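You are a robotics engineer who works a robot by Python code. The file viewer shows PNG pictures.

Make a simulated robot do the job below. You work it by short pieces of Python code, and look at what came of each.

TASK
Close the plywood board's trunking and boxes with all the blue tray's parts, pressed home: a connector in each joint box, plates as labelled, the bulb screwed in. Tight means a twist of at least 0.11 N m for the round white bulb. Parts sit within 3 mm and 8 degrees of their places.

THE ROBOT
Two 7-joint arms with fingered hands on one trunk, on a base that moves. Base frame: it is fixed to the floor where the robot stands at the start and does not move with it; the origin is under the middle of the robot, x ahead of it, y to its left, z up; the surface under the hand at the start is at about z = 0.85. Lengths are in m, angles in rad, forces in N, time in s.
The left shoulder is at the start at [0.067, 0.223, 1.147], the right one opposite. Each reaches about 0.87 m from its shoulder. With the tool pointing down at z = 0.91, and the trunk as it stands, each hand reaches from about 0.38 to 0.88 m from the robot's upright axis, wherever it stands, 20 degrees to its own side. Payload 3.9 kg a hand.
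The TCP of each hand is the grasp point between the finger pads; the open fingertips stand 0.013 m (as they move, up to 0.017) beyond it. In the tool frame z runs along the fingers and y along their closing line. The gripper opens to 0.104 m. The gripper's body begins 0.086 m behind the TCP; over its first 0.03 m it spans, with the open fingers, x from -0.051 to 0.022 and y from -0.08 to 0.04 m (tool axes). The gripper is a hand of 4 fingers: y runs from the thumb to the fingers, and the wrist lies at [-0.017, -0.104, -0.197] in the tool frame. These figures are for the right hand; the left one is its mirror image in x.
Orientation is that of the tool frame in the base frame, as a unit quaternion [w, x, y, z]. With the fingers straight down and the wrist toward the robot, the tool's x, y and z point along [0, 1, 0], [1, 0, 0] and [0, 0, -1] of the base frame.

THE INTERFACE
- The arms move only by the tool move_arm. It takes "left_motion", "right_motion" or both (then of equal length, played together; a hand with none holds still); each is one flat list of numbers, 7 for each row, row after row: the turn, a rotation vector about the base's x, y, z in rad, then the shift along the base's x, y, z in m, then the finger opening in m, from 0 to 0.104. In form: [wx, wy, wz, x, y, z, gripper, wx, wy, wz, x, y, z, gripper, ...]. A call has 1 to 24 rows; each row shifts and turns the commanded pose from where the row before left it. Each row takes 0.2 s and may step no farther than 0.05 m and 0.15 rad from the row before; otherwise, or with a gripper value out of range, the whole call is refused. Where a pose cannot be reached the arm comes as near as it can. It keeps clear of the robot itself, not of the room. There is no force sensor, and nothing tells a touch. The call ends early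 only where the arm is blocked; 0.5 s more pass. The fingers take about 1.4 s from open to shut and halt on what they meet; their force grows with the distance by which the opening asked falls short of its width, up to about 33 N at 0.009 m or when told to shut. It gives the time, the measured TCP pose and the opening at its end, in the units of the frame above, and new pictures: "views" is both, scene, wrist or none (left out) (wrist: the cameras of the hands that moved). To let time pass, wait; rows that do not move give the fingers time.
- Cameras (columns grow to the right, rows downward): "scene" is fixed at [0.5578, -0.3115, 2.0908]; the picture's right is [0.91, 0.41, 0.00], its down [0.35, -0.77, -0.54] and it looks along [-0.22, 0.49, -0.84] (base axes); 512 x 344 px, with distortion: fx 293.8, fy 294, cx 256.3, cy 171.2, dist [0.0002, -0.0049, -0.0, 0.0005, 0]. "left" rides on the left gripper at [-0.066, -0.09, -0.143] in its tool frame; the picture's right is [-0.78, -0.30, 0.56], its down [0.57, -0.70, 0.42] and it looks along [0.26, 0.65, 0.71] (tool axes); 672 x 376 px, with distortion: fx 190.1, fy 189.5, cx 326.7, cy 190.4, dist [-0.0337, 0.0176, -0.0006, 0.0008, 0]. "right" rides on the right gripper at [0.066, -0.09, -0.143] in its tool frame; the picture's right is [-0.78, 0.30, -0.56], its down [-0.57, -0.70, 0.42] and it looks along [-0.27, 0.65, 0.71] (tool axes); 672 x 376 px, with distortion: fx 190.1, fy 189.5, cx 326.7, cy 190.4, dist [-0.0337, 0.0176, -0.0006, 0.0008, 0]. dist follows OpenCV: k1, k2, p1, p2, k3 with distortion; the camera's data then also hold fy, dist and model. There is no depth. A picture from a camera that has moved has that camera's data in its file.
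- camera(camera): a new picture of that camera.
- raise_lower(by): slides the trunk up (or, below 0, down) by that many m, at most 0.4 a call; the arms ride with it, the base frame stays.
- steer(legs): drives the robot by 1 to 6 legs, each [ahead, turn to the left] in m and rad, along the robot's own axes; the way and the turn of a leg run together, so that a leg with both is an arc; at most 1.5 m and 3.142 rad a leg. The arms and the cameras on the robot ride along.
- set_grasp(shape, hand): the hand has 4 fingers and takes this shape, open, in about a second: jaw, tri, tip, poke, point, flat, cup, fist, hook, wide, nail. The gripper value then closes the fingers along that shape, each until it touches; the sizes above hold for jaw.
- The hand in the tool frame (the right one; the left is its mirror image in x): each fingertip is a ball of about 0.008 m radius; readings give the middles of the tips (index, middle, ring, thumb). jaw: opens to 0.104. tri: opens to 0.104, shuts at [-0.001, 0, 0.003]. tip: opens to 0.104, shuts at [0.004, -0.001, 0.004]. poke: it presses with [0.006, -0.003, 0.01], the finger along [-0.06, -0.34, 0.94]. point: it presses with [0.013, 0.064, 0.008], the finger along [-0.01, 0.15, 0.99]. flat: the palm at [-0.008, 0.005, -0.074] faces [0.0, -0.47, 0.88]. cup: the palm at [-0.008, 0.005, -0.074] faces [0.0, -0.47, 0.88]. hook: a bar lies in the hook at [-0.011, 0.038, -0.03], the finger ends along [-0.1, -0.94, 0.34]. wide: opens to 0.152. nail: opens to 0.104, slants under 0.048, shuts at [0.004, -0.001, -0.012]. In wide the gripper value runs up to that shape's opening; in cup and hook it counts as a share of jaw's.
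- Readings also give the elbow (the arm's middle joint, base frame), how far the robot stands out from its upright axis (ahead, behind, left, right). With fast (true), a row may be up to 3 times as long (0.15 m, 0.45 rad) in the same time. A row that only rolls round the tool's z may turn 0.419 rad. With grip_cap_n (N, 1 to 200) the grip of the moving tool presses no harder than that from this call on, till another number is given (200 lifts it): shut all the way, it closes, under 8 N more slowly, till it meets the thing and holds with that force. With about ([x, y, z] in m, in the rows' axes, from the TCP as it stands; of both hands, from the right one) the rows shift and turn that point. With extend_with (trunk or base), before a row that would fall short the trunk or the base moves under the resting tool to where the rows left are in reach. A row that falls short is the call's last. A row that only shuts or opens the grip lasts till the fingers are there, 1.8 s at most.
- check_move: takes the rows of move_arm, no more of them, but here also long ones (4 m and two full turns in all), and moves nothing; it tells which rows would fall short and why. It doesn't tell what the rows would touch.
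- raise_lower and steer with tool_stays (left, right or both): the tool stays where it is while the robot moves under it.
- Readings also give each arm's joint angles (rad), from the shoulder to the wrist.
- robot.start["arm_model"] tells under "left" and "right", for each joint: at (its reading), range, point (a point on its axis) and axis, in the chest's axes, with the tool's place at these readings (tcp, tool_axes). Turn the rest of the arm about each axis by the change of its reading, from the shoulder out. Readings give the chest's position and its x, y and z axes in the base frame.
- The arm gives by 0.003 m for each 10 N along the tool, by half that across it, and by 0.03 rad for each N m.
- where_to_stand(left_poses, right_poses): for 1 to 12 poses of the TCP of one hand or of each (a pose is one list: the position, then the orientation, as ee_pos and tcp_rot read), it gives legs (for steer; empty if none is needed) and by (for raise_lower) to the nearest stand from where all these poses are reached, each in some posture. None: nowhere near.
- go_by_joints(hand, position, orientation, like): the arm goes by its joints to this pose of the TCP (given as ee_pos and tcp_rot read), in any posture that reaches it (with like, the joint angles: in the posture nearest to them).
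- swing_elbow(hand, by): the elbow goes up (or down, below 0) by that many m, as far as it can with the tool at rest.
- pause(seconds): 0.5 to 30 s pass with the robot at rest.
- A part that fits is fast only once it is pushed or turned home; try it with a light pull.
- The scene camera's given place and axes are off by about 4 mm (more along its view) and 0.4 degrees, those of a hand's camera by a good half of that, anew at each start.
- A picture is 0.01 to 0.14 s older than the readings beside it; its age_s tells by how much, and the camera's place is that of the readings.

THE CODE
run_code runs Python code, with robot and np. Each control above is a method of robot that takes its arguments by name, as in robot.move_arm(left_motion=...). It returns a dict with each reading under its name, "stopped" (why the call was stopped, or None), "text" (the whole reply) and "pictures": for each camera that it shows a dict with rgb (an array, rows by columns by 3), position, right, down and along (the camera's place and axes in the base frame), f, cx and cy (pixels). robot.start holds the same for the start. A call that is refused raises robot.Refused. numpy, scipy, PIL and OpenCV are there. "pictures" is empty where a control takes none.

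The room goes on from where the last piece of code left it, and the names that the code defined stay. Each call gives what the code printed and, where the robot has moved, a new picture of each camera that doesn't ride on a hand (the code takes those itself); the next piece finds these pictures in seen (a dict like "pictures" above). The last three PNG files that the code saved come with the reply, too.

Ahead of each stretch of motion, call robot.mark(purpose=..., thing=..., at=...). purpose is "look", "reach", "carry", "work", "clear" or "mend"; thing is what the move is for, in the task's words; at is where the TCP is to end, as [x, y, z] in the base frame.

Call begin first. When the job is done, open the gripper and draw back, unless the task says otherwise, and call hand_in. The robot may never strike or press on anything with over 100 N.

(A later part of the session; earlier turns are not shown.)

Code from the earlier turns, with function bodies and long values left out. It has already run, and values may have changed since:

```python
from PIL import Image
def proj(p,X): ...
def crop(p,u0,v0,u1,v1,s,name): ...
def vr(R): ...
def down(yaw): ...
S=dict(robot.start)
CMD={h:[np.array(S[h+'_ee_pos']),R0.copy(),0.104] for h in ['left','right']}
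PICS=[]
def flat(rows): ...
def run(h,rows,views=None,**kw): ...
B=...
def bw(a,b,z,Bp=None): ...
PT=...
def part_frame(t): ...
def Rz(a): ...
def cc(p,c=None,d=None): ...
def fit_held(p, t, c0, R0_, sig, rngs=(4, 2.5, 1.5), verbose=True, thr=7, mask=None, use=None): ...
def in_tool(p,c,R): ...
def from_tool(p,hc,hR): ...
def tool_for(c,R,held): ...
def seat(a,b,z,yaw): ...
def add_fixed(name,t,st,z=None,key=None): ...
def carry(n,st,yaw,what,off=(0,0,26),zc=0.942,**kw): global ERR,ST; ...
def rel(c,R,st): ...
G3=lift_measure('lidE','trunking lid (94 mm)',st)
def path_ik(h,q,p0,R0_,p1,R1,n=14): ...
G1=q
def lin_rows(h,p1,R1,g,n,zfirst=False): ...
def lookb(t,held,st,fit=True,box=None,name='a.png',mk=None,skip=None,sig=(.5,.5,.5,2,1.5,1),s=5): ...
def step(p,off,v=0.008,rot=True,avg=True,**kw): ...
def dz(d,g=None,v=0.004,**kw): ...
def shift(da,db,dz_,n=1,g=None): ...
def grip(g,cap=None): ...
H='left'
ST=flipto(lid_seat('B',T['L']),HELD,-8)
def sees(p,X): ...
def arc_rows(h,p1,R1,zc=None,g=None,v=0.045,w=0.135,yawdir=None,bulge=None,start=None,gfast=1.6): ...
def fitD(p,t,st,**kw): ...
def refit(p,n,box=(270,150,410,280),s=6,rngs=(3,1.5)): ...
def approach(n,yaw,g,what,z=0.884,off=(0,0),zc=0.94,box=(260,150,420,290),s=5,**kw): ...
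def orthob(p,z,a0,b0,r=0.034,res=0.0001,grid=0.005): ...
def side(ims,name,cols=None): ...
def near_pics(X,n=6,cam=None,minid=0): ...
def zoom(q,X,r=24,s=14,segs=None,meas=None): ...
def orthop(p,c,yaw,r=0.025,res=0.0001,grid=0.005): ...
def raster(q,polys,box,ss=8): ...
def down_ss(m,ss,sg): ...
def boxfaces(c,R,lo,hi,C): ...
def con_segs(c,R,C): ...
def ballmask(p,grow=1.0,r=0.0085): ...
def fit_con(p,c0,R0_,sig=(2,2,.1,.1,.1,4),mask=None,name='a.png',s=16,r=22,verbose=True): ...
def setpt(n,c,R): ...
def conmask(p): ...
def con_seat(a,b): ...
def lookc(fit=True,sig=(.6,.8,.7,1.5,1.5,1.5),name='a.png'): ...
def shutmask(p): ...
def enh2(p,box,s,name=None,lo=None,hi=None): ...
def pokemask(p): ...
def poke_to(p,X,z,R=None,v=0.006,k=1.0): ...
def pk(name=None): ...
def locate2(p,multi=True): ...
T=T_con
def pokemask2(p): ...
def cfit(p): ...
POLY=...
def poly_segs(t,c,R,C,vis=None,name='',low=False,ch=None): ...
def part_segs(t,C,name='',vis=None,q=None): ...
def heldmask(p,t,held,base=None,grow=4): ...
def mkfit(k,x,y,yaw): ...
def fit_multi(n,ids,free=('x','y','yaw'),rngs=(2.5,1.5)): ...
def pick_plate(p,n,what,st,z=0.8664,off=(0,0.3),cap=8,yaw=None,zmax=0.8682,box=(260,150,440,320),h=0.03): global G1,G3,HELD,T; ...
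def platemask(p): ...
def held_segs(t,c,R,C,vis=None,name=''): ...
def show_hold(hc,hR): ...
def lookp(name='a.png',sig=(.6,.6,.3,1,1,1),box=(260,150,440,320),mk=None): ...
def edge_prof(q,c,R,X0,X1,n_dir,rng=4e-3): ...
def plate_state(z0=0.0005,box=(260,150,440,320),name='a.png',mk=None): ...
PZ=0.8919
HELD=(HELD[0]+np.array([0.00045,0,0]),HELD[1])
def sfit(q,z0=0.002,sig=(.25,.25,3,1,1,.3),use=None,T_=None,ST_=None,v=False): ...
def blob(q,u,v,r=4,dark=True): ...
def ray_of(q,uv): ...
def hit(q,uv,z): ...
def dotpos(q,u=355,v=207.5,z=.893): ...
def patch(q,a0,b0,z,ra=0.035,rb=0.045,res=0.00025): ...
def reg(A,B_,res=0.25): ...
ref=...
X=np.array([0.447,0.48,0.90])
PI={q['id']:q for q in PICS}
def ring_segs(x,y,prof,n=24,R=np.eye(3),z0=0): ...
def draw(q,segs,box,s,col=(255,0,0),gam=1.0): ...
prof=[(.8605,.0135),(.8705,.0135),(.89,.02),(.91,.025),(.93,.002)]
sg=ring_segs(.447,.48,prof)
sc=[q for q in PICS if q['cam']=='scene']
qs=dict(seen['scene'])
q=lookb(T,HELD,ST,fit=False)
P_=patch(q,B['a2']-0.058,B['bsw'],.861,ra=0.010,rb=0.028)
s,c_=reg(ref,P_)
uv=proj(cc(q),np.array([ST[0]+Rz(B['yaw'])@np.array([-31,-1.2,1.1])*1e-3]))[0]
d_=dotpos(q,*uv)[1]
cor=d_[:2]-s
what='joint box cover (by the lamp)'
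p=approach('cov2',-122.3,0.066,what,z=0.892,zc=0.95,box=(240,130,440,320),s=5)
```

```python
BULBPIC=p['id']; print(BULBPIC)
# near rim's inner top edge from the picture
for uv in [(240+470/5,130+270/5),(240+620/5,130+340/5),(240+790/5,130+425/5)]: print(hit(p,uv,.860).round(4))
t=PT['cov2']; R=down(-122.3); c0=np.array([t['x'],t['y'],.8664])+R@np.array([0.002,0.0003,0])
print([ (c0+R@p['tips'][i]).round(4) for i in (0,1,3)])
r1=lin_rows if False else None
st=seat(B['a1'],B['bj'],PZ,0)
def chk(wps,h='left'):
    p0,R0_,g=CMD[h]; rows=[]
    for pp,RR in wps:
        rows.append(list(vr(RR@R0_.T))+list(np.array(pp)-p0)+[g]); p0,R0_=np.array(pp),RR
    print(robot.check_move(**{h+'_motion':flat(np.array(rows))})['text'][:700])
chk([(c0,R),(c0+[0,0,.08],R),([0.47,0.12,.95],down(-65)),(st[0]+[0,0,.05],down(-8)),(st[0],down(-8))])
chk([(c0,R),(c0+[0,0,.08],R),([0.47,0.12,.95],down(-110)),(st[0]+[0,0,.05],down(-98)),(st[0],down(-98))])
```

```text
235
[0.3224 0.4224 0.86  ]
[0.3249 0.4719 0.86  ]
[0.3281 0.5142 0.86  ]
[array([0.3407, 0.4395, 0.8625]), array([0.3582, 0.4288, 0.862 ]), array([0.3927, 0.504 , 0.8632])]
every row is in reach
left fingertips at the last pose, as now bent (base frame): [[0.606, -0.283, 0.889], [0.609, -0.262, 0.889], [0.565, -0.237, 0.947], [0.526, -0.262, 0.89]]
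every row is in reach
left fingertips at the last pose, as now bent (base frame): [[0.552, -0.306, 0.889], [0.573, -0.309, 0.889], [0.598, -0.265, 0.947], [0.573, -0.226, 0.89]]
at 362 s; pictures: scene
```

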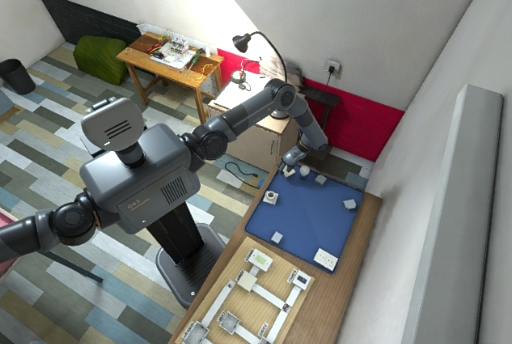

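```python
ok=pick_plate(p,'cov2',what,st,off=(1.0,0.3),box=(250,150,440,330))
```

```text
left t=362.8 pos [0.3693 0.4712 0.8668] err mm [-0.8  4.4  1.7] rot err [ 0.11 -0.03  0.03] gap 0.0684 q [ 0.35  1.72 -1.6   1.33  2.87 -1.09 -2.83]
at [0.3689 0.4711 0.8675] [-1.3  4.3  2.3]
left t=364.1 pos [0.3696 0.4709 0.8667] err mm [-0.5  4.1  1.6] rot err [ 0.08 -0.14  0.14] gap 0.0556 q [ 0.35  1.72 -1.6   1.33  2.87 -1.09 -2.83]
gap 0.0526 tool z 0.867 vs cmd [-1.3  3.8  1.8] tips [[-10.1, 32.0, 3.6], [10.4, 31.4, 3.4], [0.2, -37.5, 2.5]]
held dx [-0.84  1.9  -0.    0.02  0.01  0.93] sd [0.24 0.2  0.05 0.1  0.1  0.2 ] {'t1': (14, -0.45), 't2': (34, 0.04), 't3': (27, -0.15)}
in tool [-0.76 -1.36  3.45] rot [-0.2  -0.07  0.82] k 90
left t=365.7 pos [0.3688 0.4695 0.8964] err mm [-1.3  2.7  1.3] rot err [ 0.16 -0.28  0.14] gap 0.0529 q [ 0.36  1.82 -1.58  1.43  2.85 -1.1  -2.8 ]
held dx [-0.09  0.05 -0.09  0.95  0.95 -0.04] sd [0.27 0.41 0.6  0.71 0.59 0.27] {'t1': (14, -0.03), 't2': (34, 0.04), 't3': (27, 0.04)}
in tool [-0.85 -1.41  3.54] rot [-1.16  0.87  0.78] k 90
gap 0.0529 [[-10.1, 32.0, 3.6], [10.4, 31.4, 3.4], [0.2, -37.5, 2.5]]
at 366 s; pictures: scene, a.png, b.png
```

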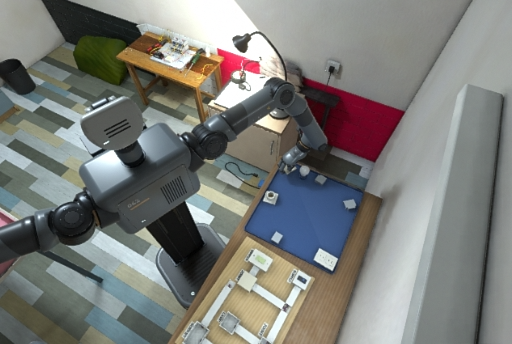

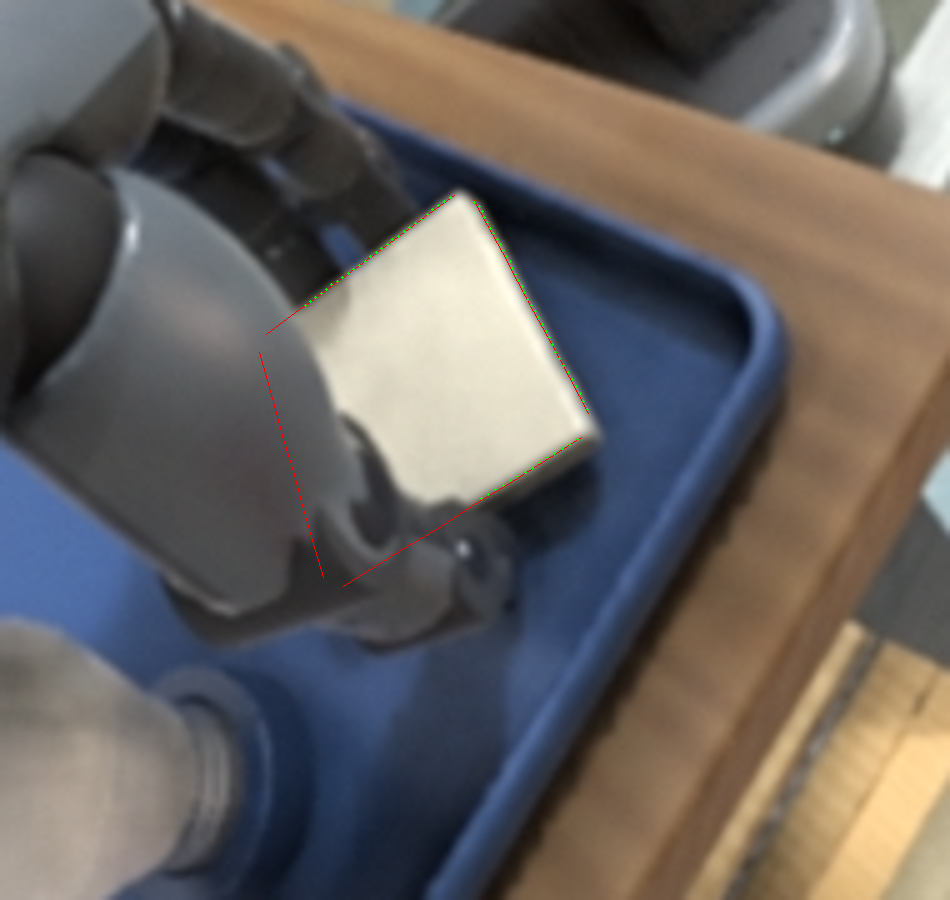

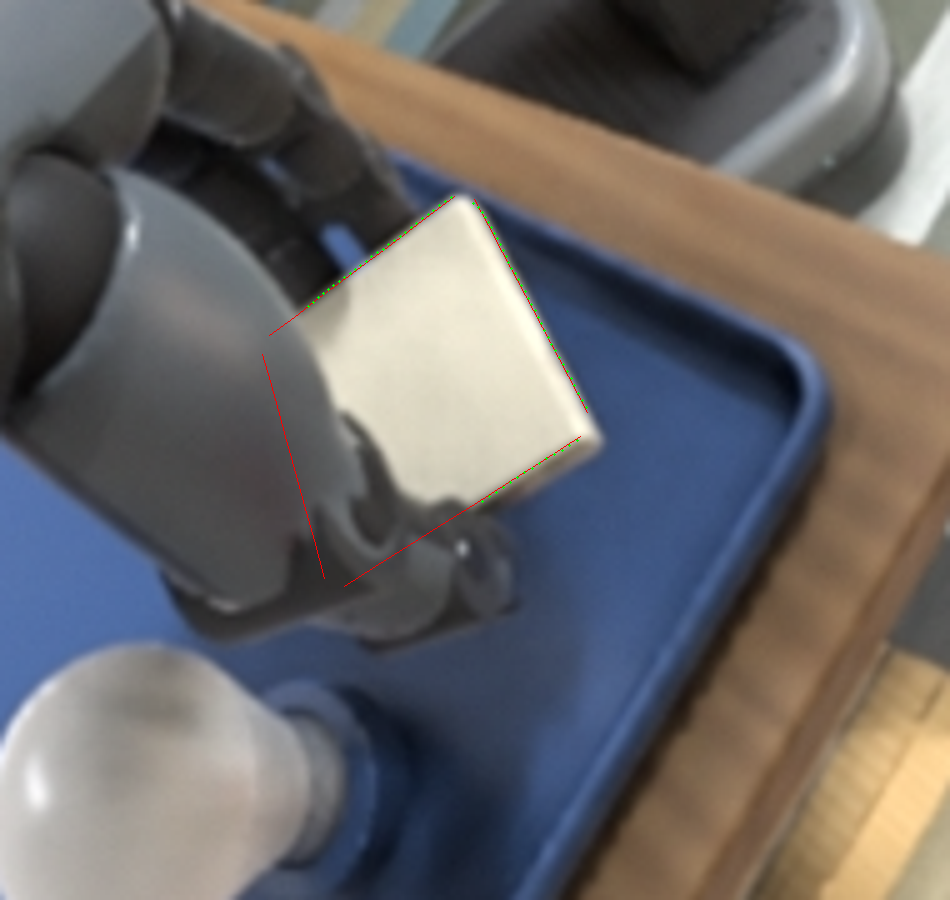

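```python
c,R=fit_held(G3,T,*from_tool(G3,*HELD),(.01,.01,.01,.01,.01,.01),mask=platemask(G3),verbose=False)
cG,RG=fit_held(G1,T,*part_frame(T),(3,4,.05,.1,.1,3),rngs=(5,2.5,1.5),mask=platemask(G1),use=('t1','t2','t3'),verbose=False); H1=in_tool(G1,cG,RG)
HELD=(H1[0]+np.array([0.0009,-0.0003,0.0002]),H1[1]); show_hold(*HELD)
# the square cover: pick the quarter turn that puts the tool at yaw -8
best=min(((abs(np.degrees(vr(tool_for(st[0],st[1]@Rz(k),HELD)[1]@down(-8).T))[2]),k) for k in (0,90,180,270))); print(best)
st=(st[0],st[1]@Rz(best[1]))
tp_,tR_=tool_for(st[0]+[0,0,.014],st[1],HELD); rows=arc_rows('left',tp_,tR_,0.955); print(len(rows))
P_=CMD['left'][0]+np.cumsum(rows[:,3:6],0); print(P_.round(3))
```

```text
in tool [ 0.14 -1.66  3.65] rot [-0.2  -0.07  0.82] k 90
(np.float64(0.7726210343353274), 90)
21
[[ 0.37   0.467  0.919]
 [ 0.375  0.449  0.955]
 [ 0.386  0.407  0.955]
 [ 0.398  0.365  0.955]
 [ 0.409  0.323  0.955]
 [ 0.42   0.281  0.955]
 [ 0.432  0.24   0.955]
 [ 0.443  0.198  0.955]
 [ 0.455  0.156  0.955]
 [ 0.466  0.114  0.955]
 [ 0.477  0.072  0.955]
 [ 0.489  0.03   0.955]
 [ 0.5   -0.012  0.955]
 [ 0.511 -0.053  0.955]
 [ 0.523 -0.095  0.955]
 [ 0.534 -0.137  0.955]
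 [ 0.546 -0.179  0.955]
 [ 0.557 -0.221  0.955]
 [ 0.568 -0.263  0.954]
 [ 0.571 -0.272  0.925]
 [ 0.571 -0.272  0.91 ]]
at 366 s; pictures: none, as the robot has not moved
```

```python
carry('cov2',st,None,what,off=(1.6,-2.8,14),zc=0.955)
p=lookp(box=(250,150,440,330))
```

```text
left t=373.1 pos [ 0.5704 -0.2711  0.9118] err mm [-1.5  3.9  1.8] rot err [0.05 0.18 0.17] gap 0.0529 q [ 0.66  0.17 -0.92  1.22 -0.   -1.31  1.34]
tool vs cmd [0.2 3.2 1.8] [-0.03  0.    0.4 ] n [64, 81, 53, 57, 62, 58] d [-0.01 -0.09 -0.11  0.87 -1.88  0.35] gap 0.0529
pred [ 1.38  0.36 16.3 ] [-0.03 -0.    0.4 ]
held dx [ 1.15  0.89 -0.13  0.54 -1.13  1.97] sd [0.23 0.28 0.28 0.57 0.56 0.25] {'t1': (13, -0.07), 't2': (33, -0.29), 't3': (24, -0.1)}
seen [ 0.48  1.5  16.17] [1.1  0.54 2.37]
at 373 s; pictures: scene, a.png
```

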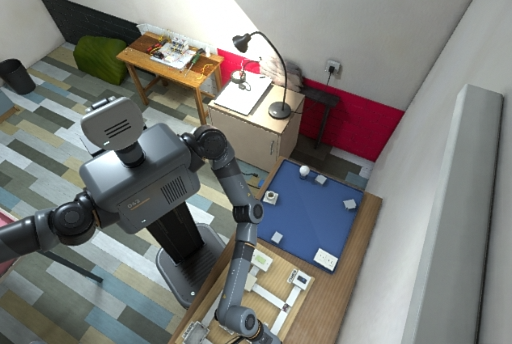

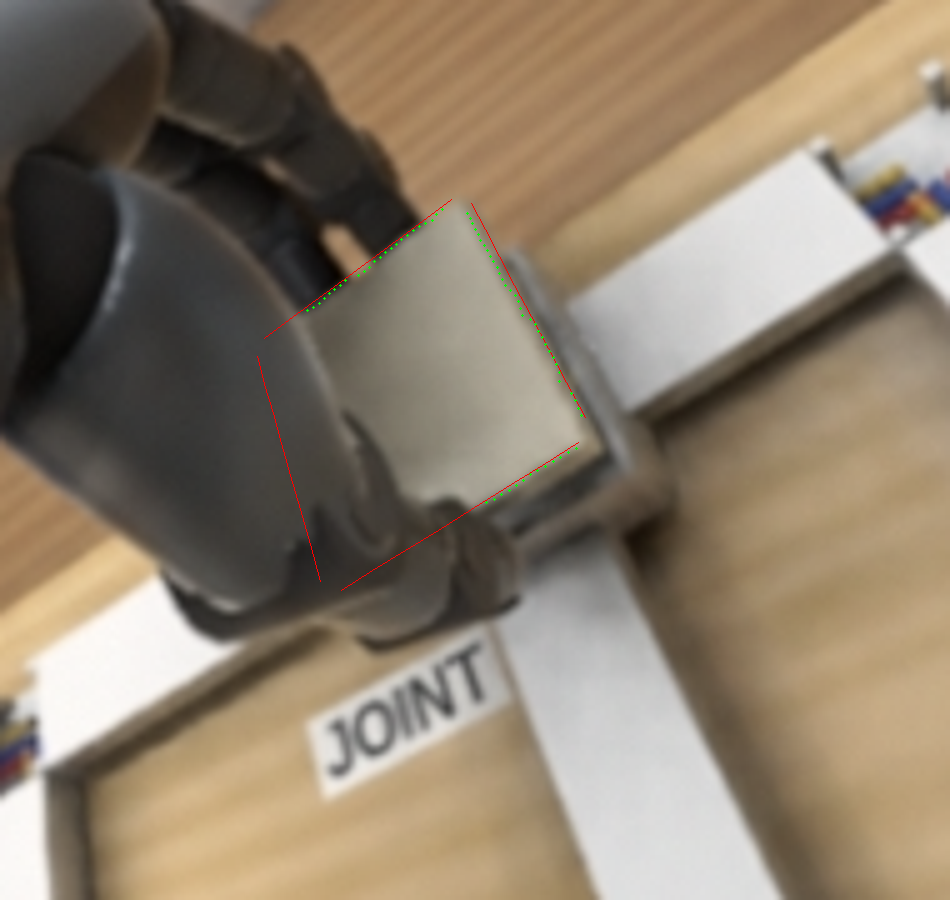

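```python
print(np.round(p['tips'][[0,1,3]]*1e3,1).tolist())
c,R=from_tool(p,*HELD); c2=c+Rz(B['yaw'])@np.array([-0.7,0.4,0])*1e-3; R2=Rz(1.2)@R; HELD=in_tool(p,c2,R2); show_hold(*HELD)
step(p,(0,0,9.5),avg=False)
p=lookp(box=(250,150,440,330))
```

```text
[[-10.1, 32.0, 3.6], [10.4, 31.4, 3.4], [0.2, -37.5, 2.5]]
in tool [ 0.53 -2.36  3.65] rot [-0.2  -0.07  2.02] k 90
left t=373.8 pos [ 0.5712 -0.2704  0.904 ] err mm [0.1 5.3 0.8] rot err [0.03 0.18 0.07] gap 0.0529 q [ 0.65  0.17 -0.93  1.22 -0.   -1.28  1.33]
tool vs cmd [0.2 3.7 1.3] [0.02 0.04 0.32] n [60, 81, 49, 60, 62, 57] d [-0.   -0.04 -0.11  0.47 -2.42  0.71] gap 0.0529
pred [-0.08  0.54  8.99] [ 0.04  0.04 -0.08]
held dx [ 1.17  0.14 -0.    1.02  0.11 -0.61] sd [0.25 0.28 0.28 0.55 0.55 0.24] {'t1': (12, -0.19), 't2': (34, -0.22), 't3': (25, -0.06)}
seen [-0.22  1.7   8.99] [-0.07  1.06 -0.69]
at 374 s; pictures: scene, a.png
```

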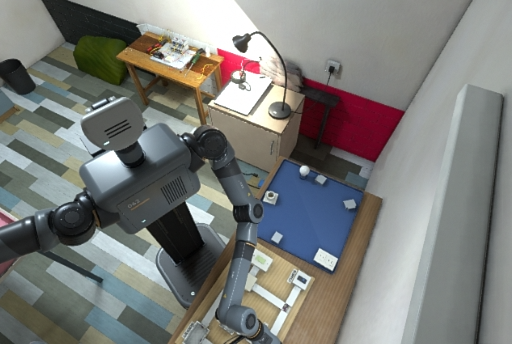

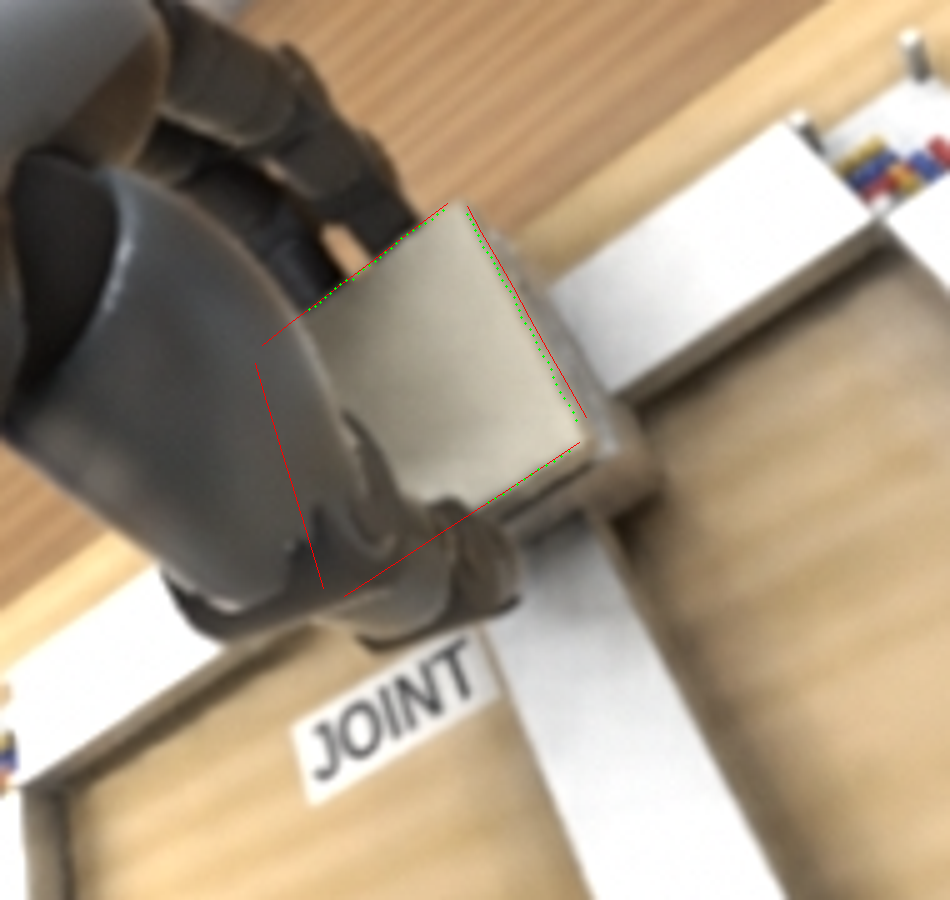

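```python
shift(0.1,-0.8,-6.0,n=5)
p=lookp(box=(250,150,440,330))
```

```text
left t=375.0 pos [ 0.5703 -0.2716  0.8992] err mm [-0.8  4.9  2. ] rot err [-0.15  0.04  0.23] gap 0.0529 q [ 0.65  0.16 -0.93  1.19 -0.   -1.26  1.34]
tool vs cmd [0.5 3.7 2.6] [-0.09 -0.15  0.42] n [59, 80, 51, 64, 61, 56] d [-0.02 -0.04 -0.1   0.87 -1.75  0.55] gap 0.0529
pred [ 0.27 -0.29  4.34] [-0.04 -0.16  0.01]
held dx [ 1.57 -0.02  0.1   0.58  2.4  -0.11] sd [0.25 0.28 0.28 0.55 0.56 0.25] {'t1': (13, -0.03), 't2': (33, -0.28), 't3': (25, 0.03)}
seen [0.3  1.29 4.43] [-2.44  0.41 -0.1 ]
at 375 s; pictures: scene, a.png
```

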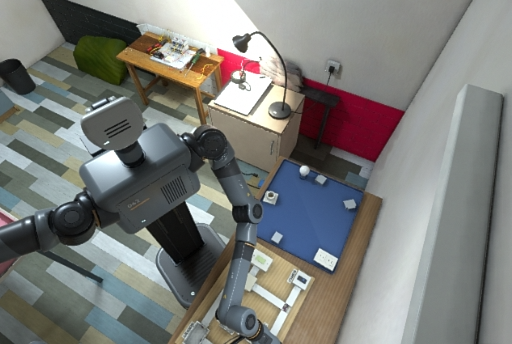

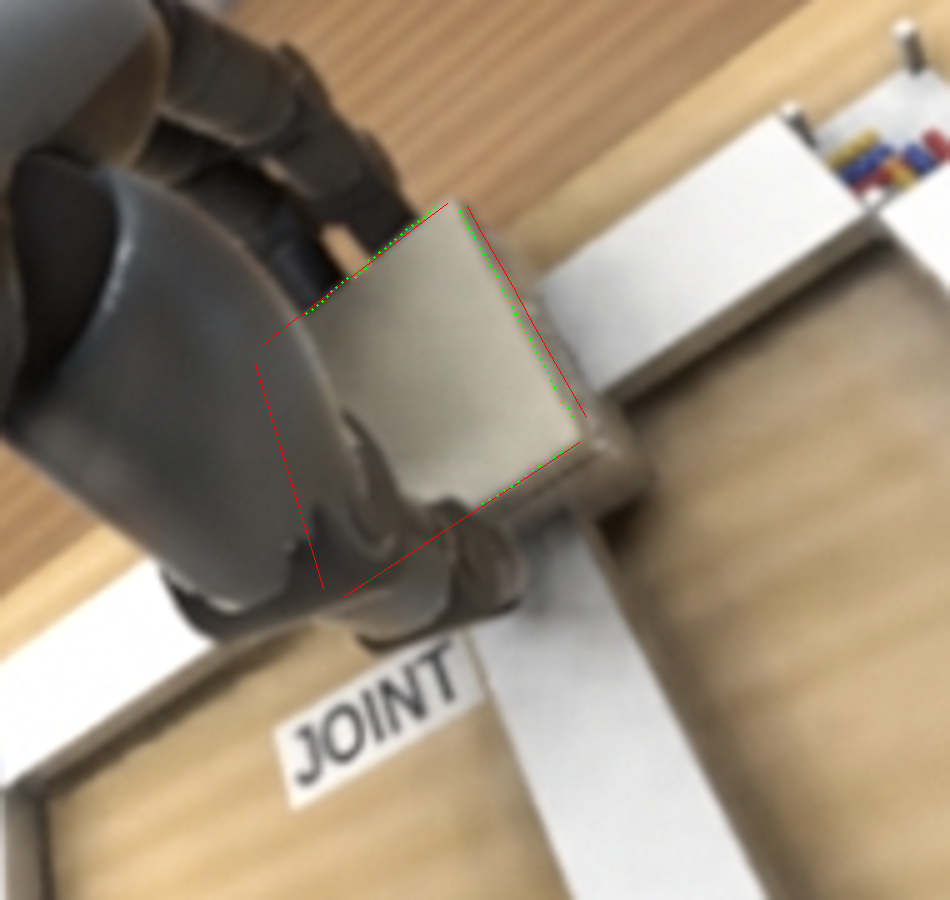

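```python
shift(0,0.4,-2.5,n=3)
p=lookp(box=(250,150,440,330)); print(sfit(p))
```

```text
left t=375.6 pos [ 0.5707 -0.2719  0.8986] err mm [-0.5  4.2  3.9] rot err [-0.24 -0.04  0.23] gap 0.0529 q [ 0.65  0.16 -0.93  1.19 -0.01 -1.26  1.34]
tool vs cmd [0.4 3.2 4.2] [-0.1  -0.16  0.43] n [58, 80, 52, 65, 62, 56] d [-0.01 -0.07 -0.1  -0.58 -1.79  0.16] gap 0.0529
pred [ 0.26 -0.37  3.43] [-0.05 -0.17  0.02]
held dx [ 1.73 -0.22  0.14  0.21  1.83  0.54] sd [0.25 0.28 0.28 0.56 0.62 0.4 ] {'t1': (13, -0.11), 't2': (19, -0.33), 't3': (25, 0.02)}
seen [0.48 1.36 3.57] [-1.89  0.04  0.56]
(array([-0.18,  0.66,  5.16]), array([-2.52,  1.25, -0.04]))
at 376 s; pictures: scene, a.png
```

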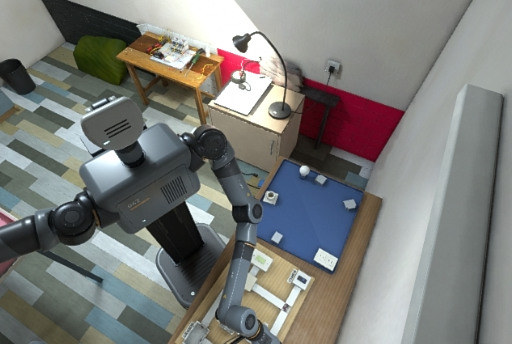

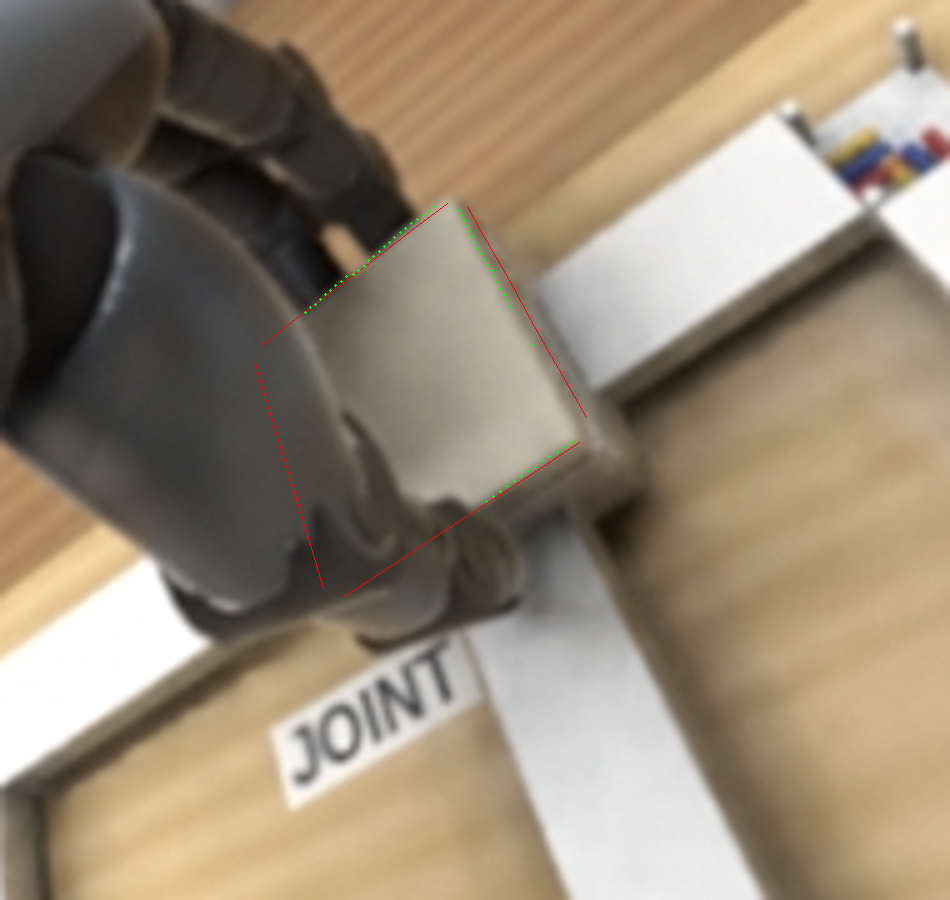

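```python
for q in PICS[-4:]:
    c,R=fit_held(q,dict(T,ch='rgb'),*from_tool(q,*HELD),(1,1,1,4,4,1),rngs=(2.2,1.3),mask=platemask(q),thr=4,verbose=True); print(q['id'],rel(c,R,ST))
ims=[]
for q in PICS[-4:]:
    a=np.asarray(q['rgb']).astype(float)[180:270,310:400]
    a=np.clip((a-20)/(200-20),0,1)**0.7*255
    ims.append(Image.fromarray(a.astype(np.uint8)).resize((720,720),Image.LANCZOS))
side(ims,'a.png',2)
```

```text
held dx [ 0.92  0.15 -0.1   0.64 -2.01  1.06] sd [0.29 0.53 0.84 0.85 0.69 0.28] {'t1': (13, -0.04), 't2': (34, -0.06), 't3': (25, 0.01)}
239 (array([ 0.5 ,  1.67, 16.2 ]), array([1.97, 0.67, 2.66]))
held dx [ 1.26  0.15  0.18  1.5   0.01 -0.49] sd [0.31 0.53 0.84 0.82 0.68 0.28] {'t1': (12, 0.02), 't2': (34, -0.12), 't3': (25, -0.02)}
240 (array([-0.23,  1.8 ,  9.16]), array([ 0.03,  1.54, -0.57]))
held dx [ 1.56  0.15  0.23  0.77  3.36 -0.19] sd [0.34 0.54 0.83 0.81 0.69 0.3 ] {'t1': (12, -0.04), 't2': (34, -0.14), 't3': (25, 0.02)}
241 (array([0.13, 1.27, 4.56]), array([-3.4 ,  0.61, -0.19]))
held dx [ 1.79 -0.08  0.48  0.67  3.3  -0.21] sd [0.33 0.54 0.83 0.81 0.69 0.3 ] {'t1': (12, -0.02), 't2': (34, -0.14), 't3': (25, 0.02)}
242 (array([0.34, 1.43, 3.91]), array([-3.35,  0.5 , -0.19]))
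at 376 s; pictures: a.png
```

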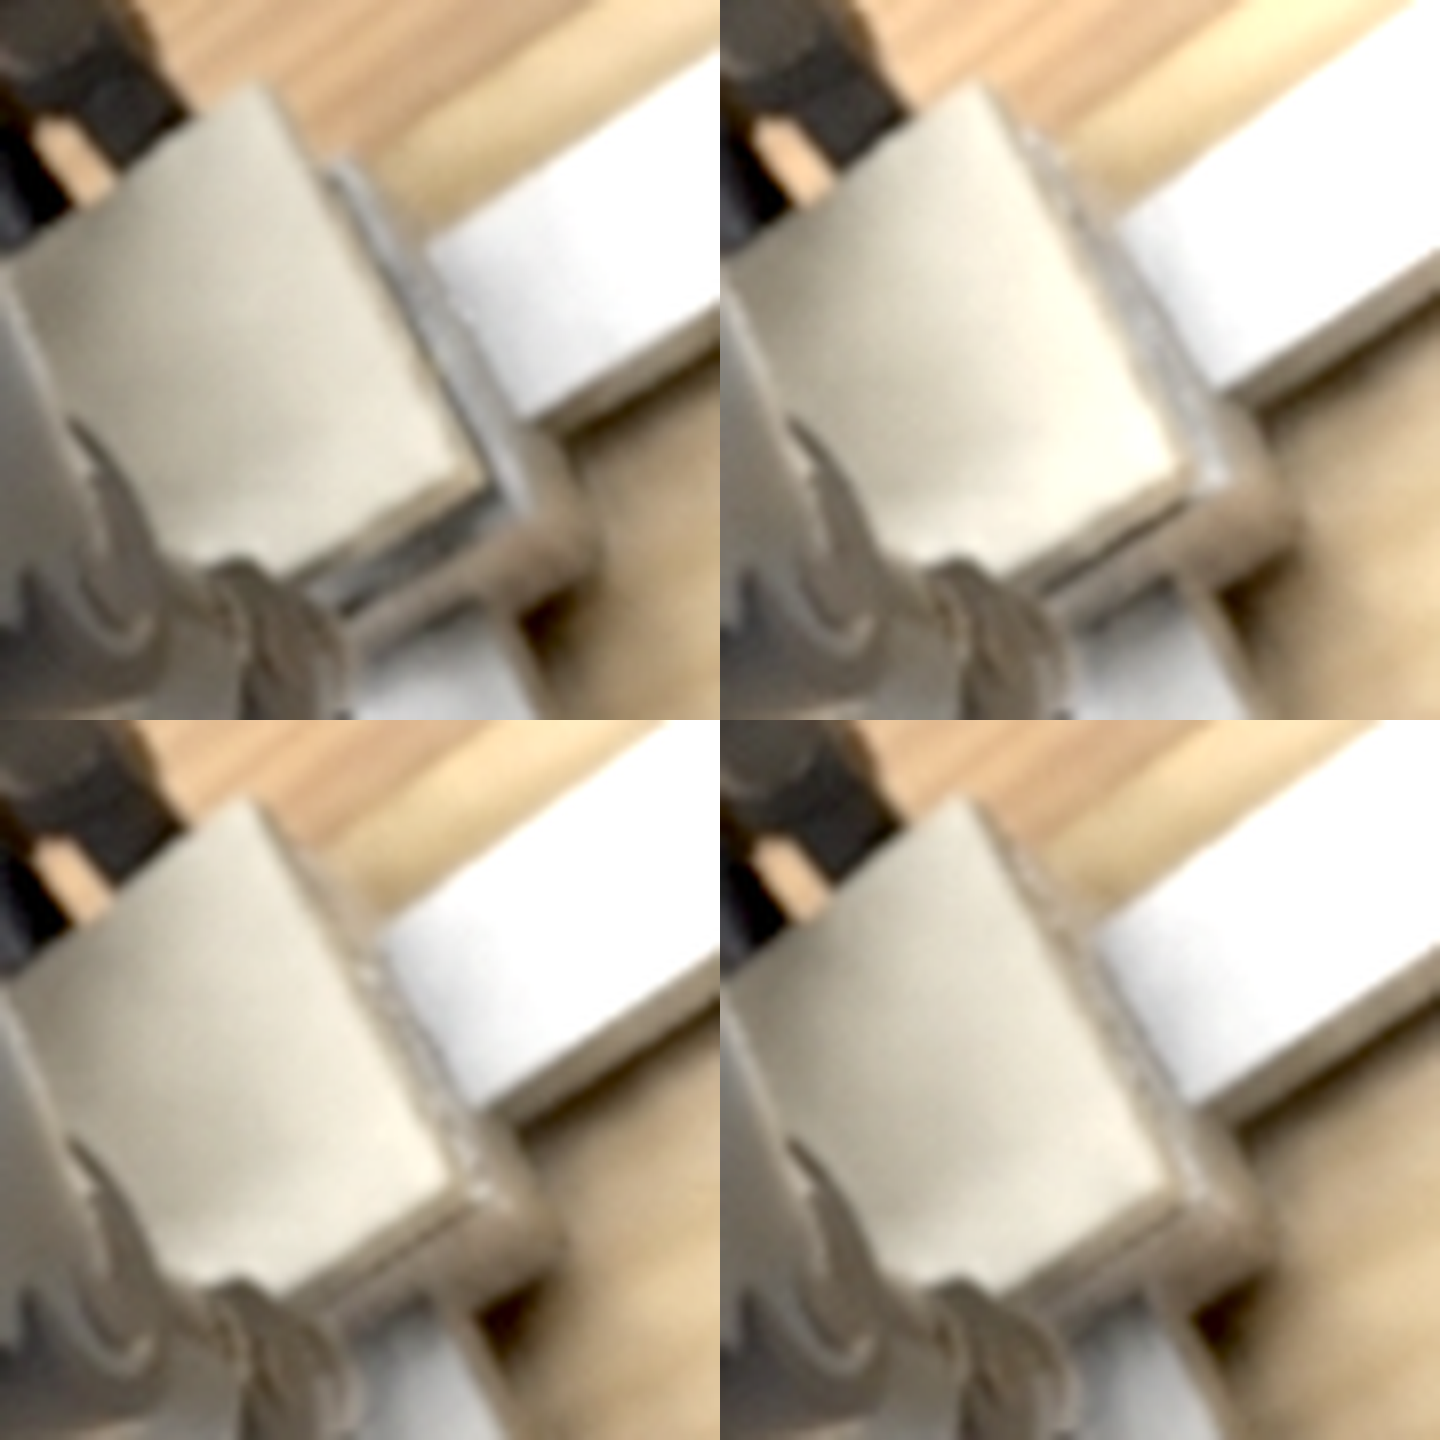

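```python
shift(0,1.5,0.8,n=2)
p=lookb(T,HELD,ST,fit=False); c,R=fit_held(p,dict(T,ch='rgb'),*from_tool(p,*HELD),(1,1,1,4,4,1),rngs=(2.2,1.3),mask=platemask(p),thr=4); print(rel(c,R,ST), sfit(p))
def big(qs,box=(310,180,400,270),lo=20,hi=200,g=0.7,name='a.png',cols=2):
    ims=[]
    for q in qs:
        a=np.asarray(q['rgb']).astype(float)[box[1]:box[3],box[0]:box[2]]; a=np.clip((a-lo)/(hi-lo),0,1)**g*255
        s=720//(box[2]-box[0]); ims.append(Image.fromarray(a.astype(np.uint8)).resize(((box[2]-box[0])*s,(box[3]-box[1])*s),Image.LANCZOS))
    side(ims,name,cols)
big(PICS[-2:])
```

```text
left t=376.5 pos [ 0.5705 -0.2721  0.8973] err mm [-0.9  2.5  1.8] rot err [-0.06  0.11  0.23] gap 0.0529 q [ 0.65  0.16 -0.93  1.19 -0.01 -1.26  1.34]
tool vs cmd [-0.2  2.   1.9] [-0.08  0.02  0.37] n [59, 80, 52, 64, 62, 56] d [-0.02 -0.06 -0.05 -0.43 -0.2   1.29] gap 0.0529
pred [-0.11 -0.09  1.89] [-0.05  0.01 -0.03]
held dx [ 1.04 -0.27  0.3   1.67 -1.27 -0.11] sd [0.3  0.54 0.84 0.83 0.67 0.27] {'t1': (13, -0.04), 't2': (34, -0.05), 't3': (25, -0.03)}
(array([0.16, 0.95, 2.18]), array([ 1.22,  1.68, -0.14])) (array([-0.1 ,  0.47,  2.52]), array([ 0.65,  1.45, -0.2 ]))
at 376 s; pictures: scene, a.png
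```

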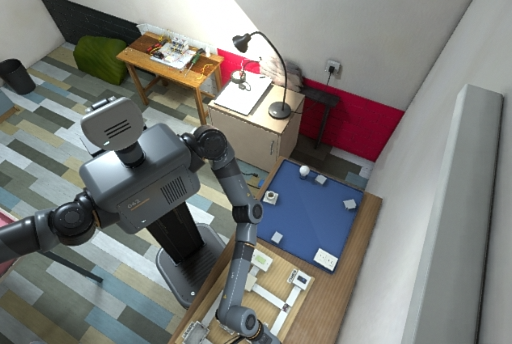

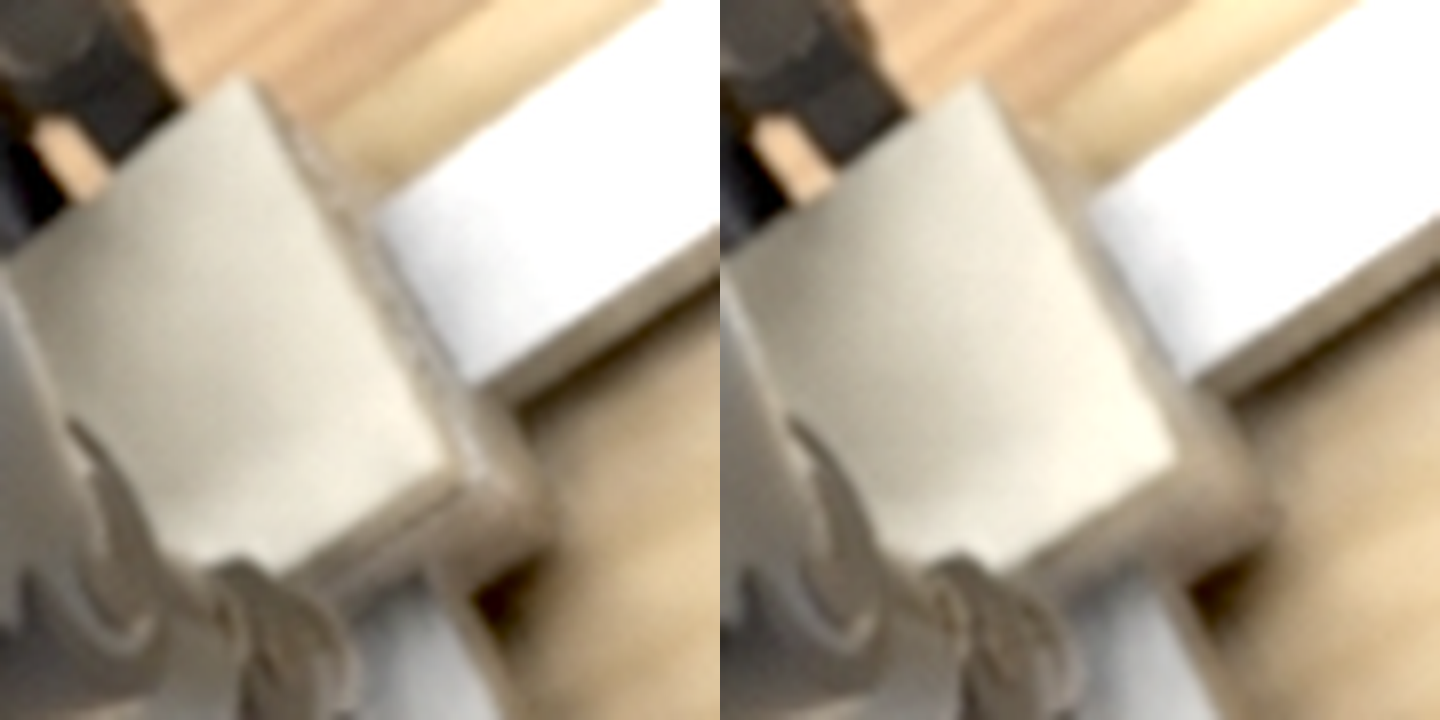

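```python
robot.mark(purpose='work',thing=what,at=[float(x) for x in tool_for(*ST,HELD)[0]])
P0=CMD[H][0].copy(); d_=Rz(B['yaw'])@np.array([0,-0.0006,0])
rows=np.array([[0,0,0,*(d_+[0,0,-0.0005]),0.0],[0,0,0,0,0,-0.001,0.0]]+[[0,0,0,0,0,-0.00275,0.0]]*4)
run(H,rows,grip_cap_n=22)
p,r=plate_state(z0=0.002)
dz(13.3,v=0.004)
p,r=plate_state(z0=0.002)
```

```text
left t=378.1 pos [ 0.5701 -0.2727  0.895 ] err mm [-1.2  2.5 12. ] rot err [-0.41 -0.18  0.15] gap 0.0483 q [ 0.65  0.15 -0.94  1.16 -0.02 -1.24  1.34]
tool vs cmd [ 0.1  2.2 11.9] [-0.38 -0.55  0.38] n [57, 79, 52, 67, 62, 55] d [-0.   -0.05 -0.11  1.31 -1.84  1.  ] gap 0.0483
pred [ 0.13 -0.54 -0.65] [-0.28 -0.59 -0.02]
seatfit [-0.1   0.46  2.62] [ 0.77  1.35 -0.22] [[-9.7, 30.3, 4.5], [10.9, 30.9, 2.6], [1.0, -37.1, 1.5]]
left t=379.3 pos [ 0.5701 -0.2716  0.8958] err mm [-1.2  3.6 -0.5] rot err [-0.   -0.14  0.15] gap 0.0475 q [ 0.66  0.17 -0.95  1.2   0.   -1.26  1.35]
tool vs cmd [-0.3  2.5  0.2] [ 0.05 -0.18  0.41] n [59, 80, 55, 65, 62, 55] d [-0.   -0.06 -0.12 -1.04 -2.15  1.76] gap 0.0475
pred [-0.26 -0.27  0.98] [ 0.1  -0.17  0.01]
seatfit [-0.07  0.39  2.24] [ 0.51  1.36 -0.14] [[-9.9, 32.0, 4.1], [11.1, 30.9, 4.4], [-0.1, -36.8, 1.9]]
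at 379 s; pictures: scene, a.png
```

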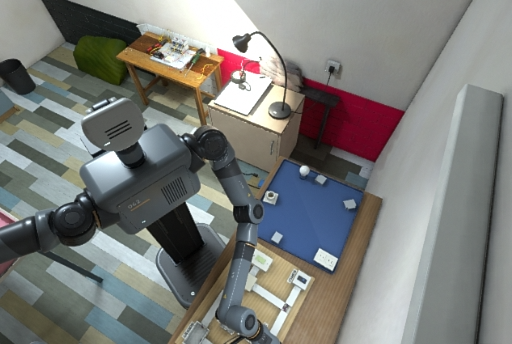

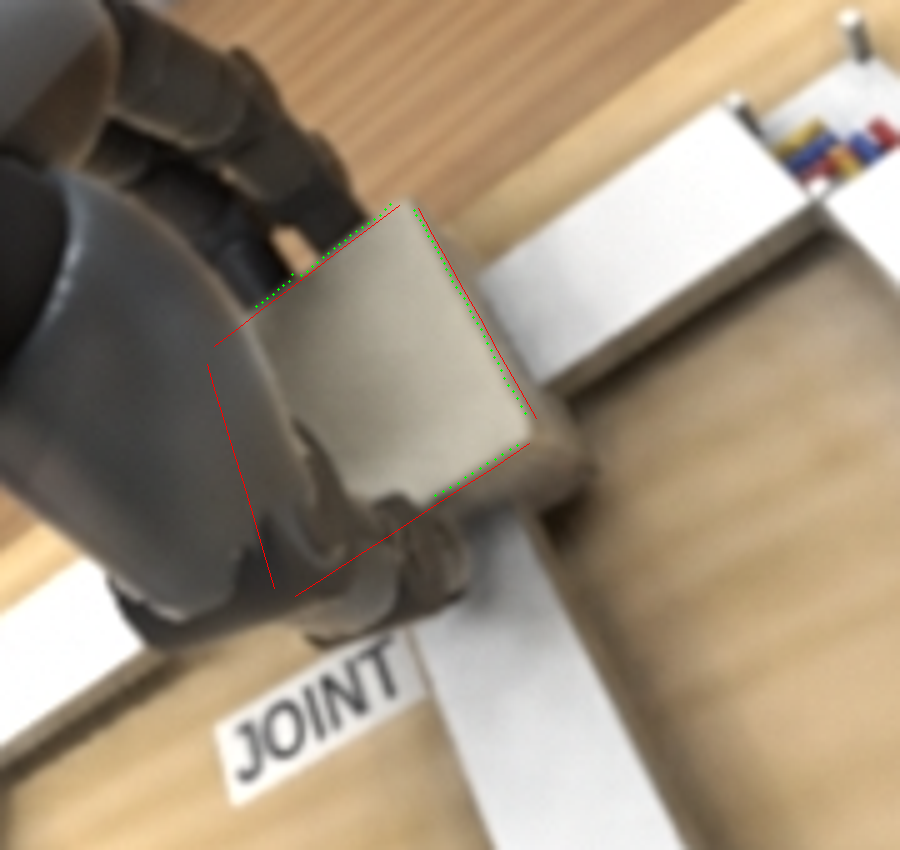

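```python
dz(0.9,v=0.004)
p,r=plate_state(z0=0.002)
big([PICS[-4],PICS[-3],PICS[-2],PICS[-1]])
```

```text
left t=379.5 pos [ 0.5702 -0.2716  0.8959] err mm [-1.1  3.6 -1.3] rot err [ 0.09 -0.06  0.15] gap 0.0472 q [ 0.66  0.17 -0.95  1.2   0.   -1.26  1.35]
tool vs cmd [-0.3  2.5 -0.6] [ 0.07 -0.17  0.37] n [59, 79, 53, 63, 61, 55] d [-0.01 -0.04 -0.12 -1.11 -2.14  1.68] gap 0.0472
pred [-0.32 -0.24  1.07] [ 0.12 -0.15 -0.03]
seatfit [-0.08  0.39  2.23] [ 0.39  1.37 -0.15] [[-9.9, 32.0, 4.1], [11.1, 30.9, 4.4], [-0.1, -36.8, 1.9]]
at 380 s; pictures: scene, a.png
```

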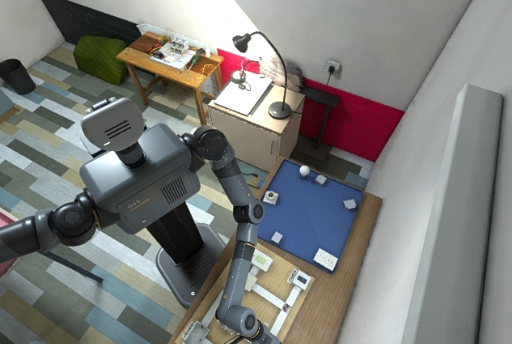

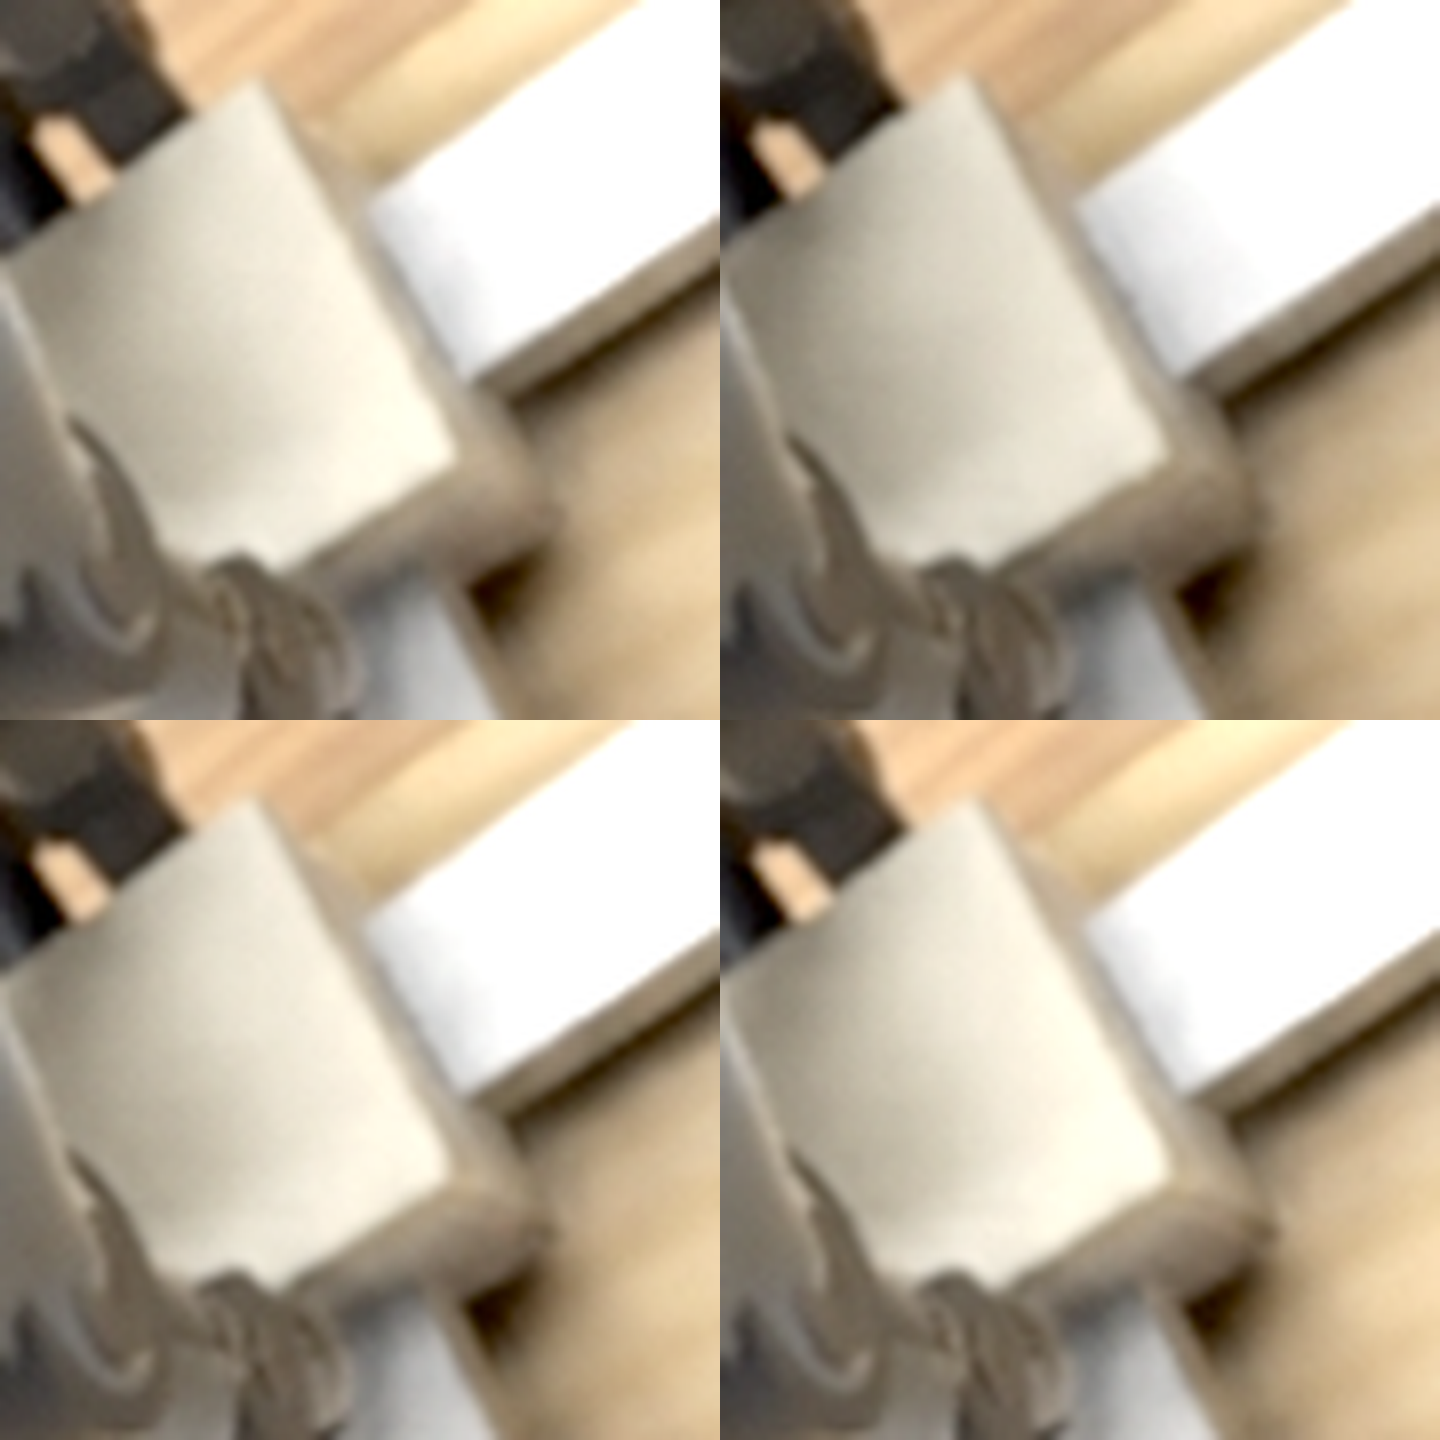

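```python
add_fixed('cov2',T,ST,0.8935)
print(POLY['end'] if isinstance(POLY,dict) and 'end' in POLY else POLY); print(PT['end'])
q0=np.array(S['left_joint angles']); P0,R0c,_=CMD['left']
t=PT['end']; Pp=np.array([t['x'],t['y'],0.8715]); Ps=bw(B['a4'],B['bend'],0.882); print(Ps)
def chain(q,wps):
    out=[]
    for (a,ya),(b,yb) in zip(wps[:-1],wps[1:]):
        q,e,m,el=path_ik('left',q,np.array(a,float),down(ya),np.array(b,float),down(yb)); out.append((float(e),float(m)))
    print('  ',out,q.round(2),el); return q
q1=chain(q0,[(P0,-8),(Pp+[0,0,.06],-9.3),(Pp,-9.3)])
chain(q1,[(Pp,-9.3),((Pp+Ps)/2+[0.04,0,.07],-98),(Ps+[0,0,.05],-188),(Ps,-188)])
chain(q1,[(Pp,-9.3),((Pp+Ps)/2+[0.04,0,.07],81),(Ps+[0,0,.05],172),(Ps,172)])
q2=chain(q0,[(P0,-8),((P0+Pp)/2+[0,0,.06],-98),(Pp+[0,0,.06],-189.3),(Pp,-189.3)])
chain(q2,[(Pp,-189.3),((Pp+Ps)/2+[0.04,0,.07],-98),(Ps+[0,0,.05],-8),(Ps,-8)])
chk([(Pp+[0,0,.06],down(-9.3)),(Pp,down(-9.3)),((Pp+Ps)/2+[0.04,0,.07],down(-98)),(Ps+[0,0,.05],down(-187)),(Ps,down(-188))])
```

```text
([(0.0168, -0.0247), (0.0168, 0.0168), (-0.0168, 0.0168), (-0.0168, -0.0247)], (3,))
{'x': np.float64(0.4506444886493482), 'y': np.float64(0.1237516437421599), 'yaw': np.float64(170.6948021970638), 'z': 0.8701, 'h': 0.0196, 'L': 0.0416, 'W': 0.0416, 'k': 'fit', 'poly': [(0.0168, -0.0247), (0.0168, 0.0168), (-0.0168, 0.0168), (-0.0168, -0.0247)], 'open': (3,)}
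[ 0.35719757 -0.12685383  0.882     ]
   [(0.0, 0.14), (0.0, 0.16)] [-0.62  0.75 -0.38  2.18 -0.2  -0.89  1.07] [0.11 0.39 1.16]
   [(0.0, 0.21), (0.0, 0.26), (0.0, 0.68)] [ 1.35  0.63 -1.83  1.68  2.14 -1.03 -1.86] [0.46 0.11 1.31]
   [(0.0025, 0.0), (0.3559, 0.0), (0.3515, 0.0)] [ 0.34 -0.4   0.35  1.48 -0.83 -2.01  3.  ] [0.21 0.02 1.09]
   [(0.0, 0.53), (0.0, 0.48), (0.0, 0.5)] [ 0.6   1.24 -1.17  1.85  1.72 -1.46 -2.22] [0.39 0.34 1.26]
   [(0.0, 0.23), (0.0, 0.15), (0.0, 0.48)] [-0.32  0.12 -0.87  1.91 -0.73 -1.32  1.15] [0.1  0.21 1.06]
every row is in reach
left fingertips at the last pose, as now bent (base frame): [[0.326, -0.109, 0.879], [0.324, -0.13, 0.879], [0.356, -0.154, 0.948], [0.393, -0.129, 0.881]]
at 380 s; pictures: scene
```

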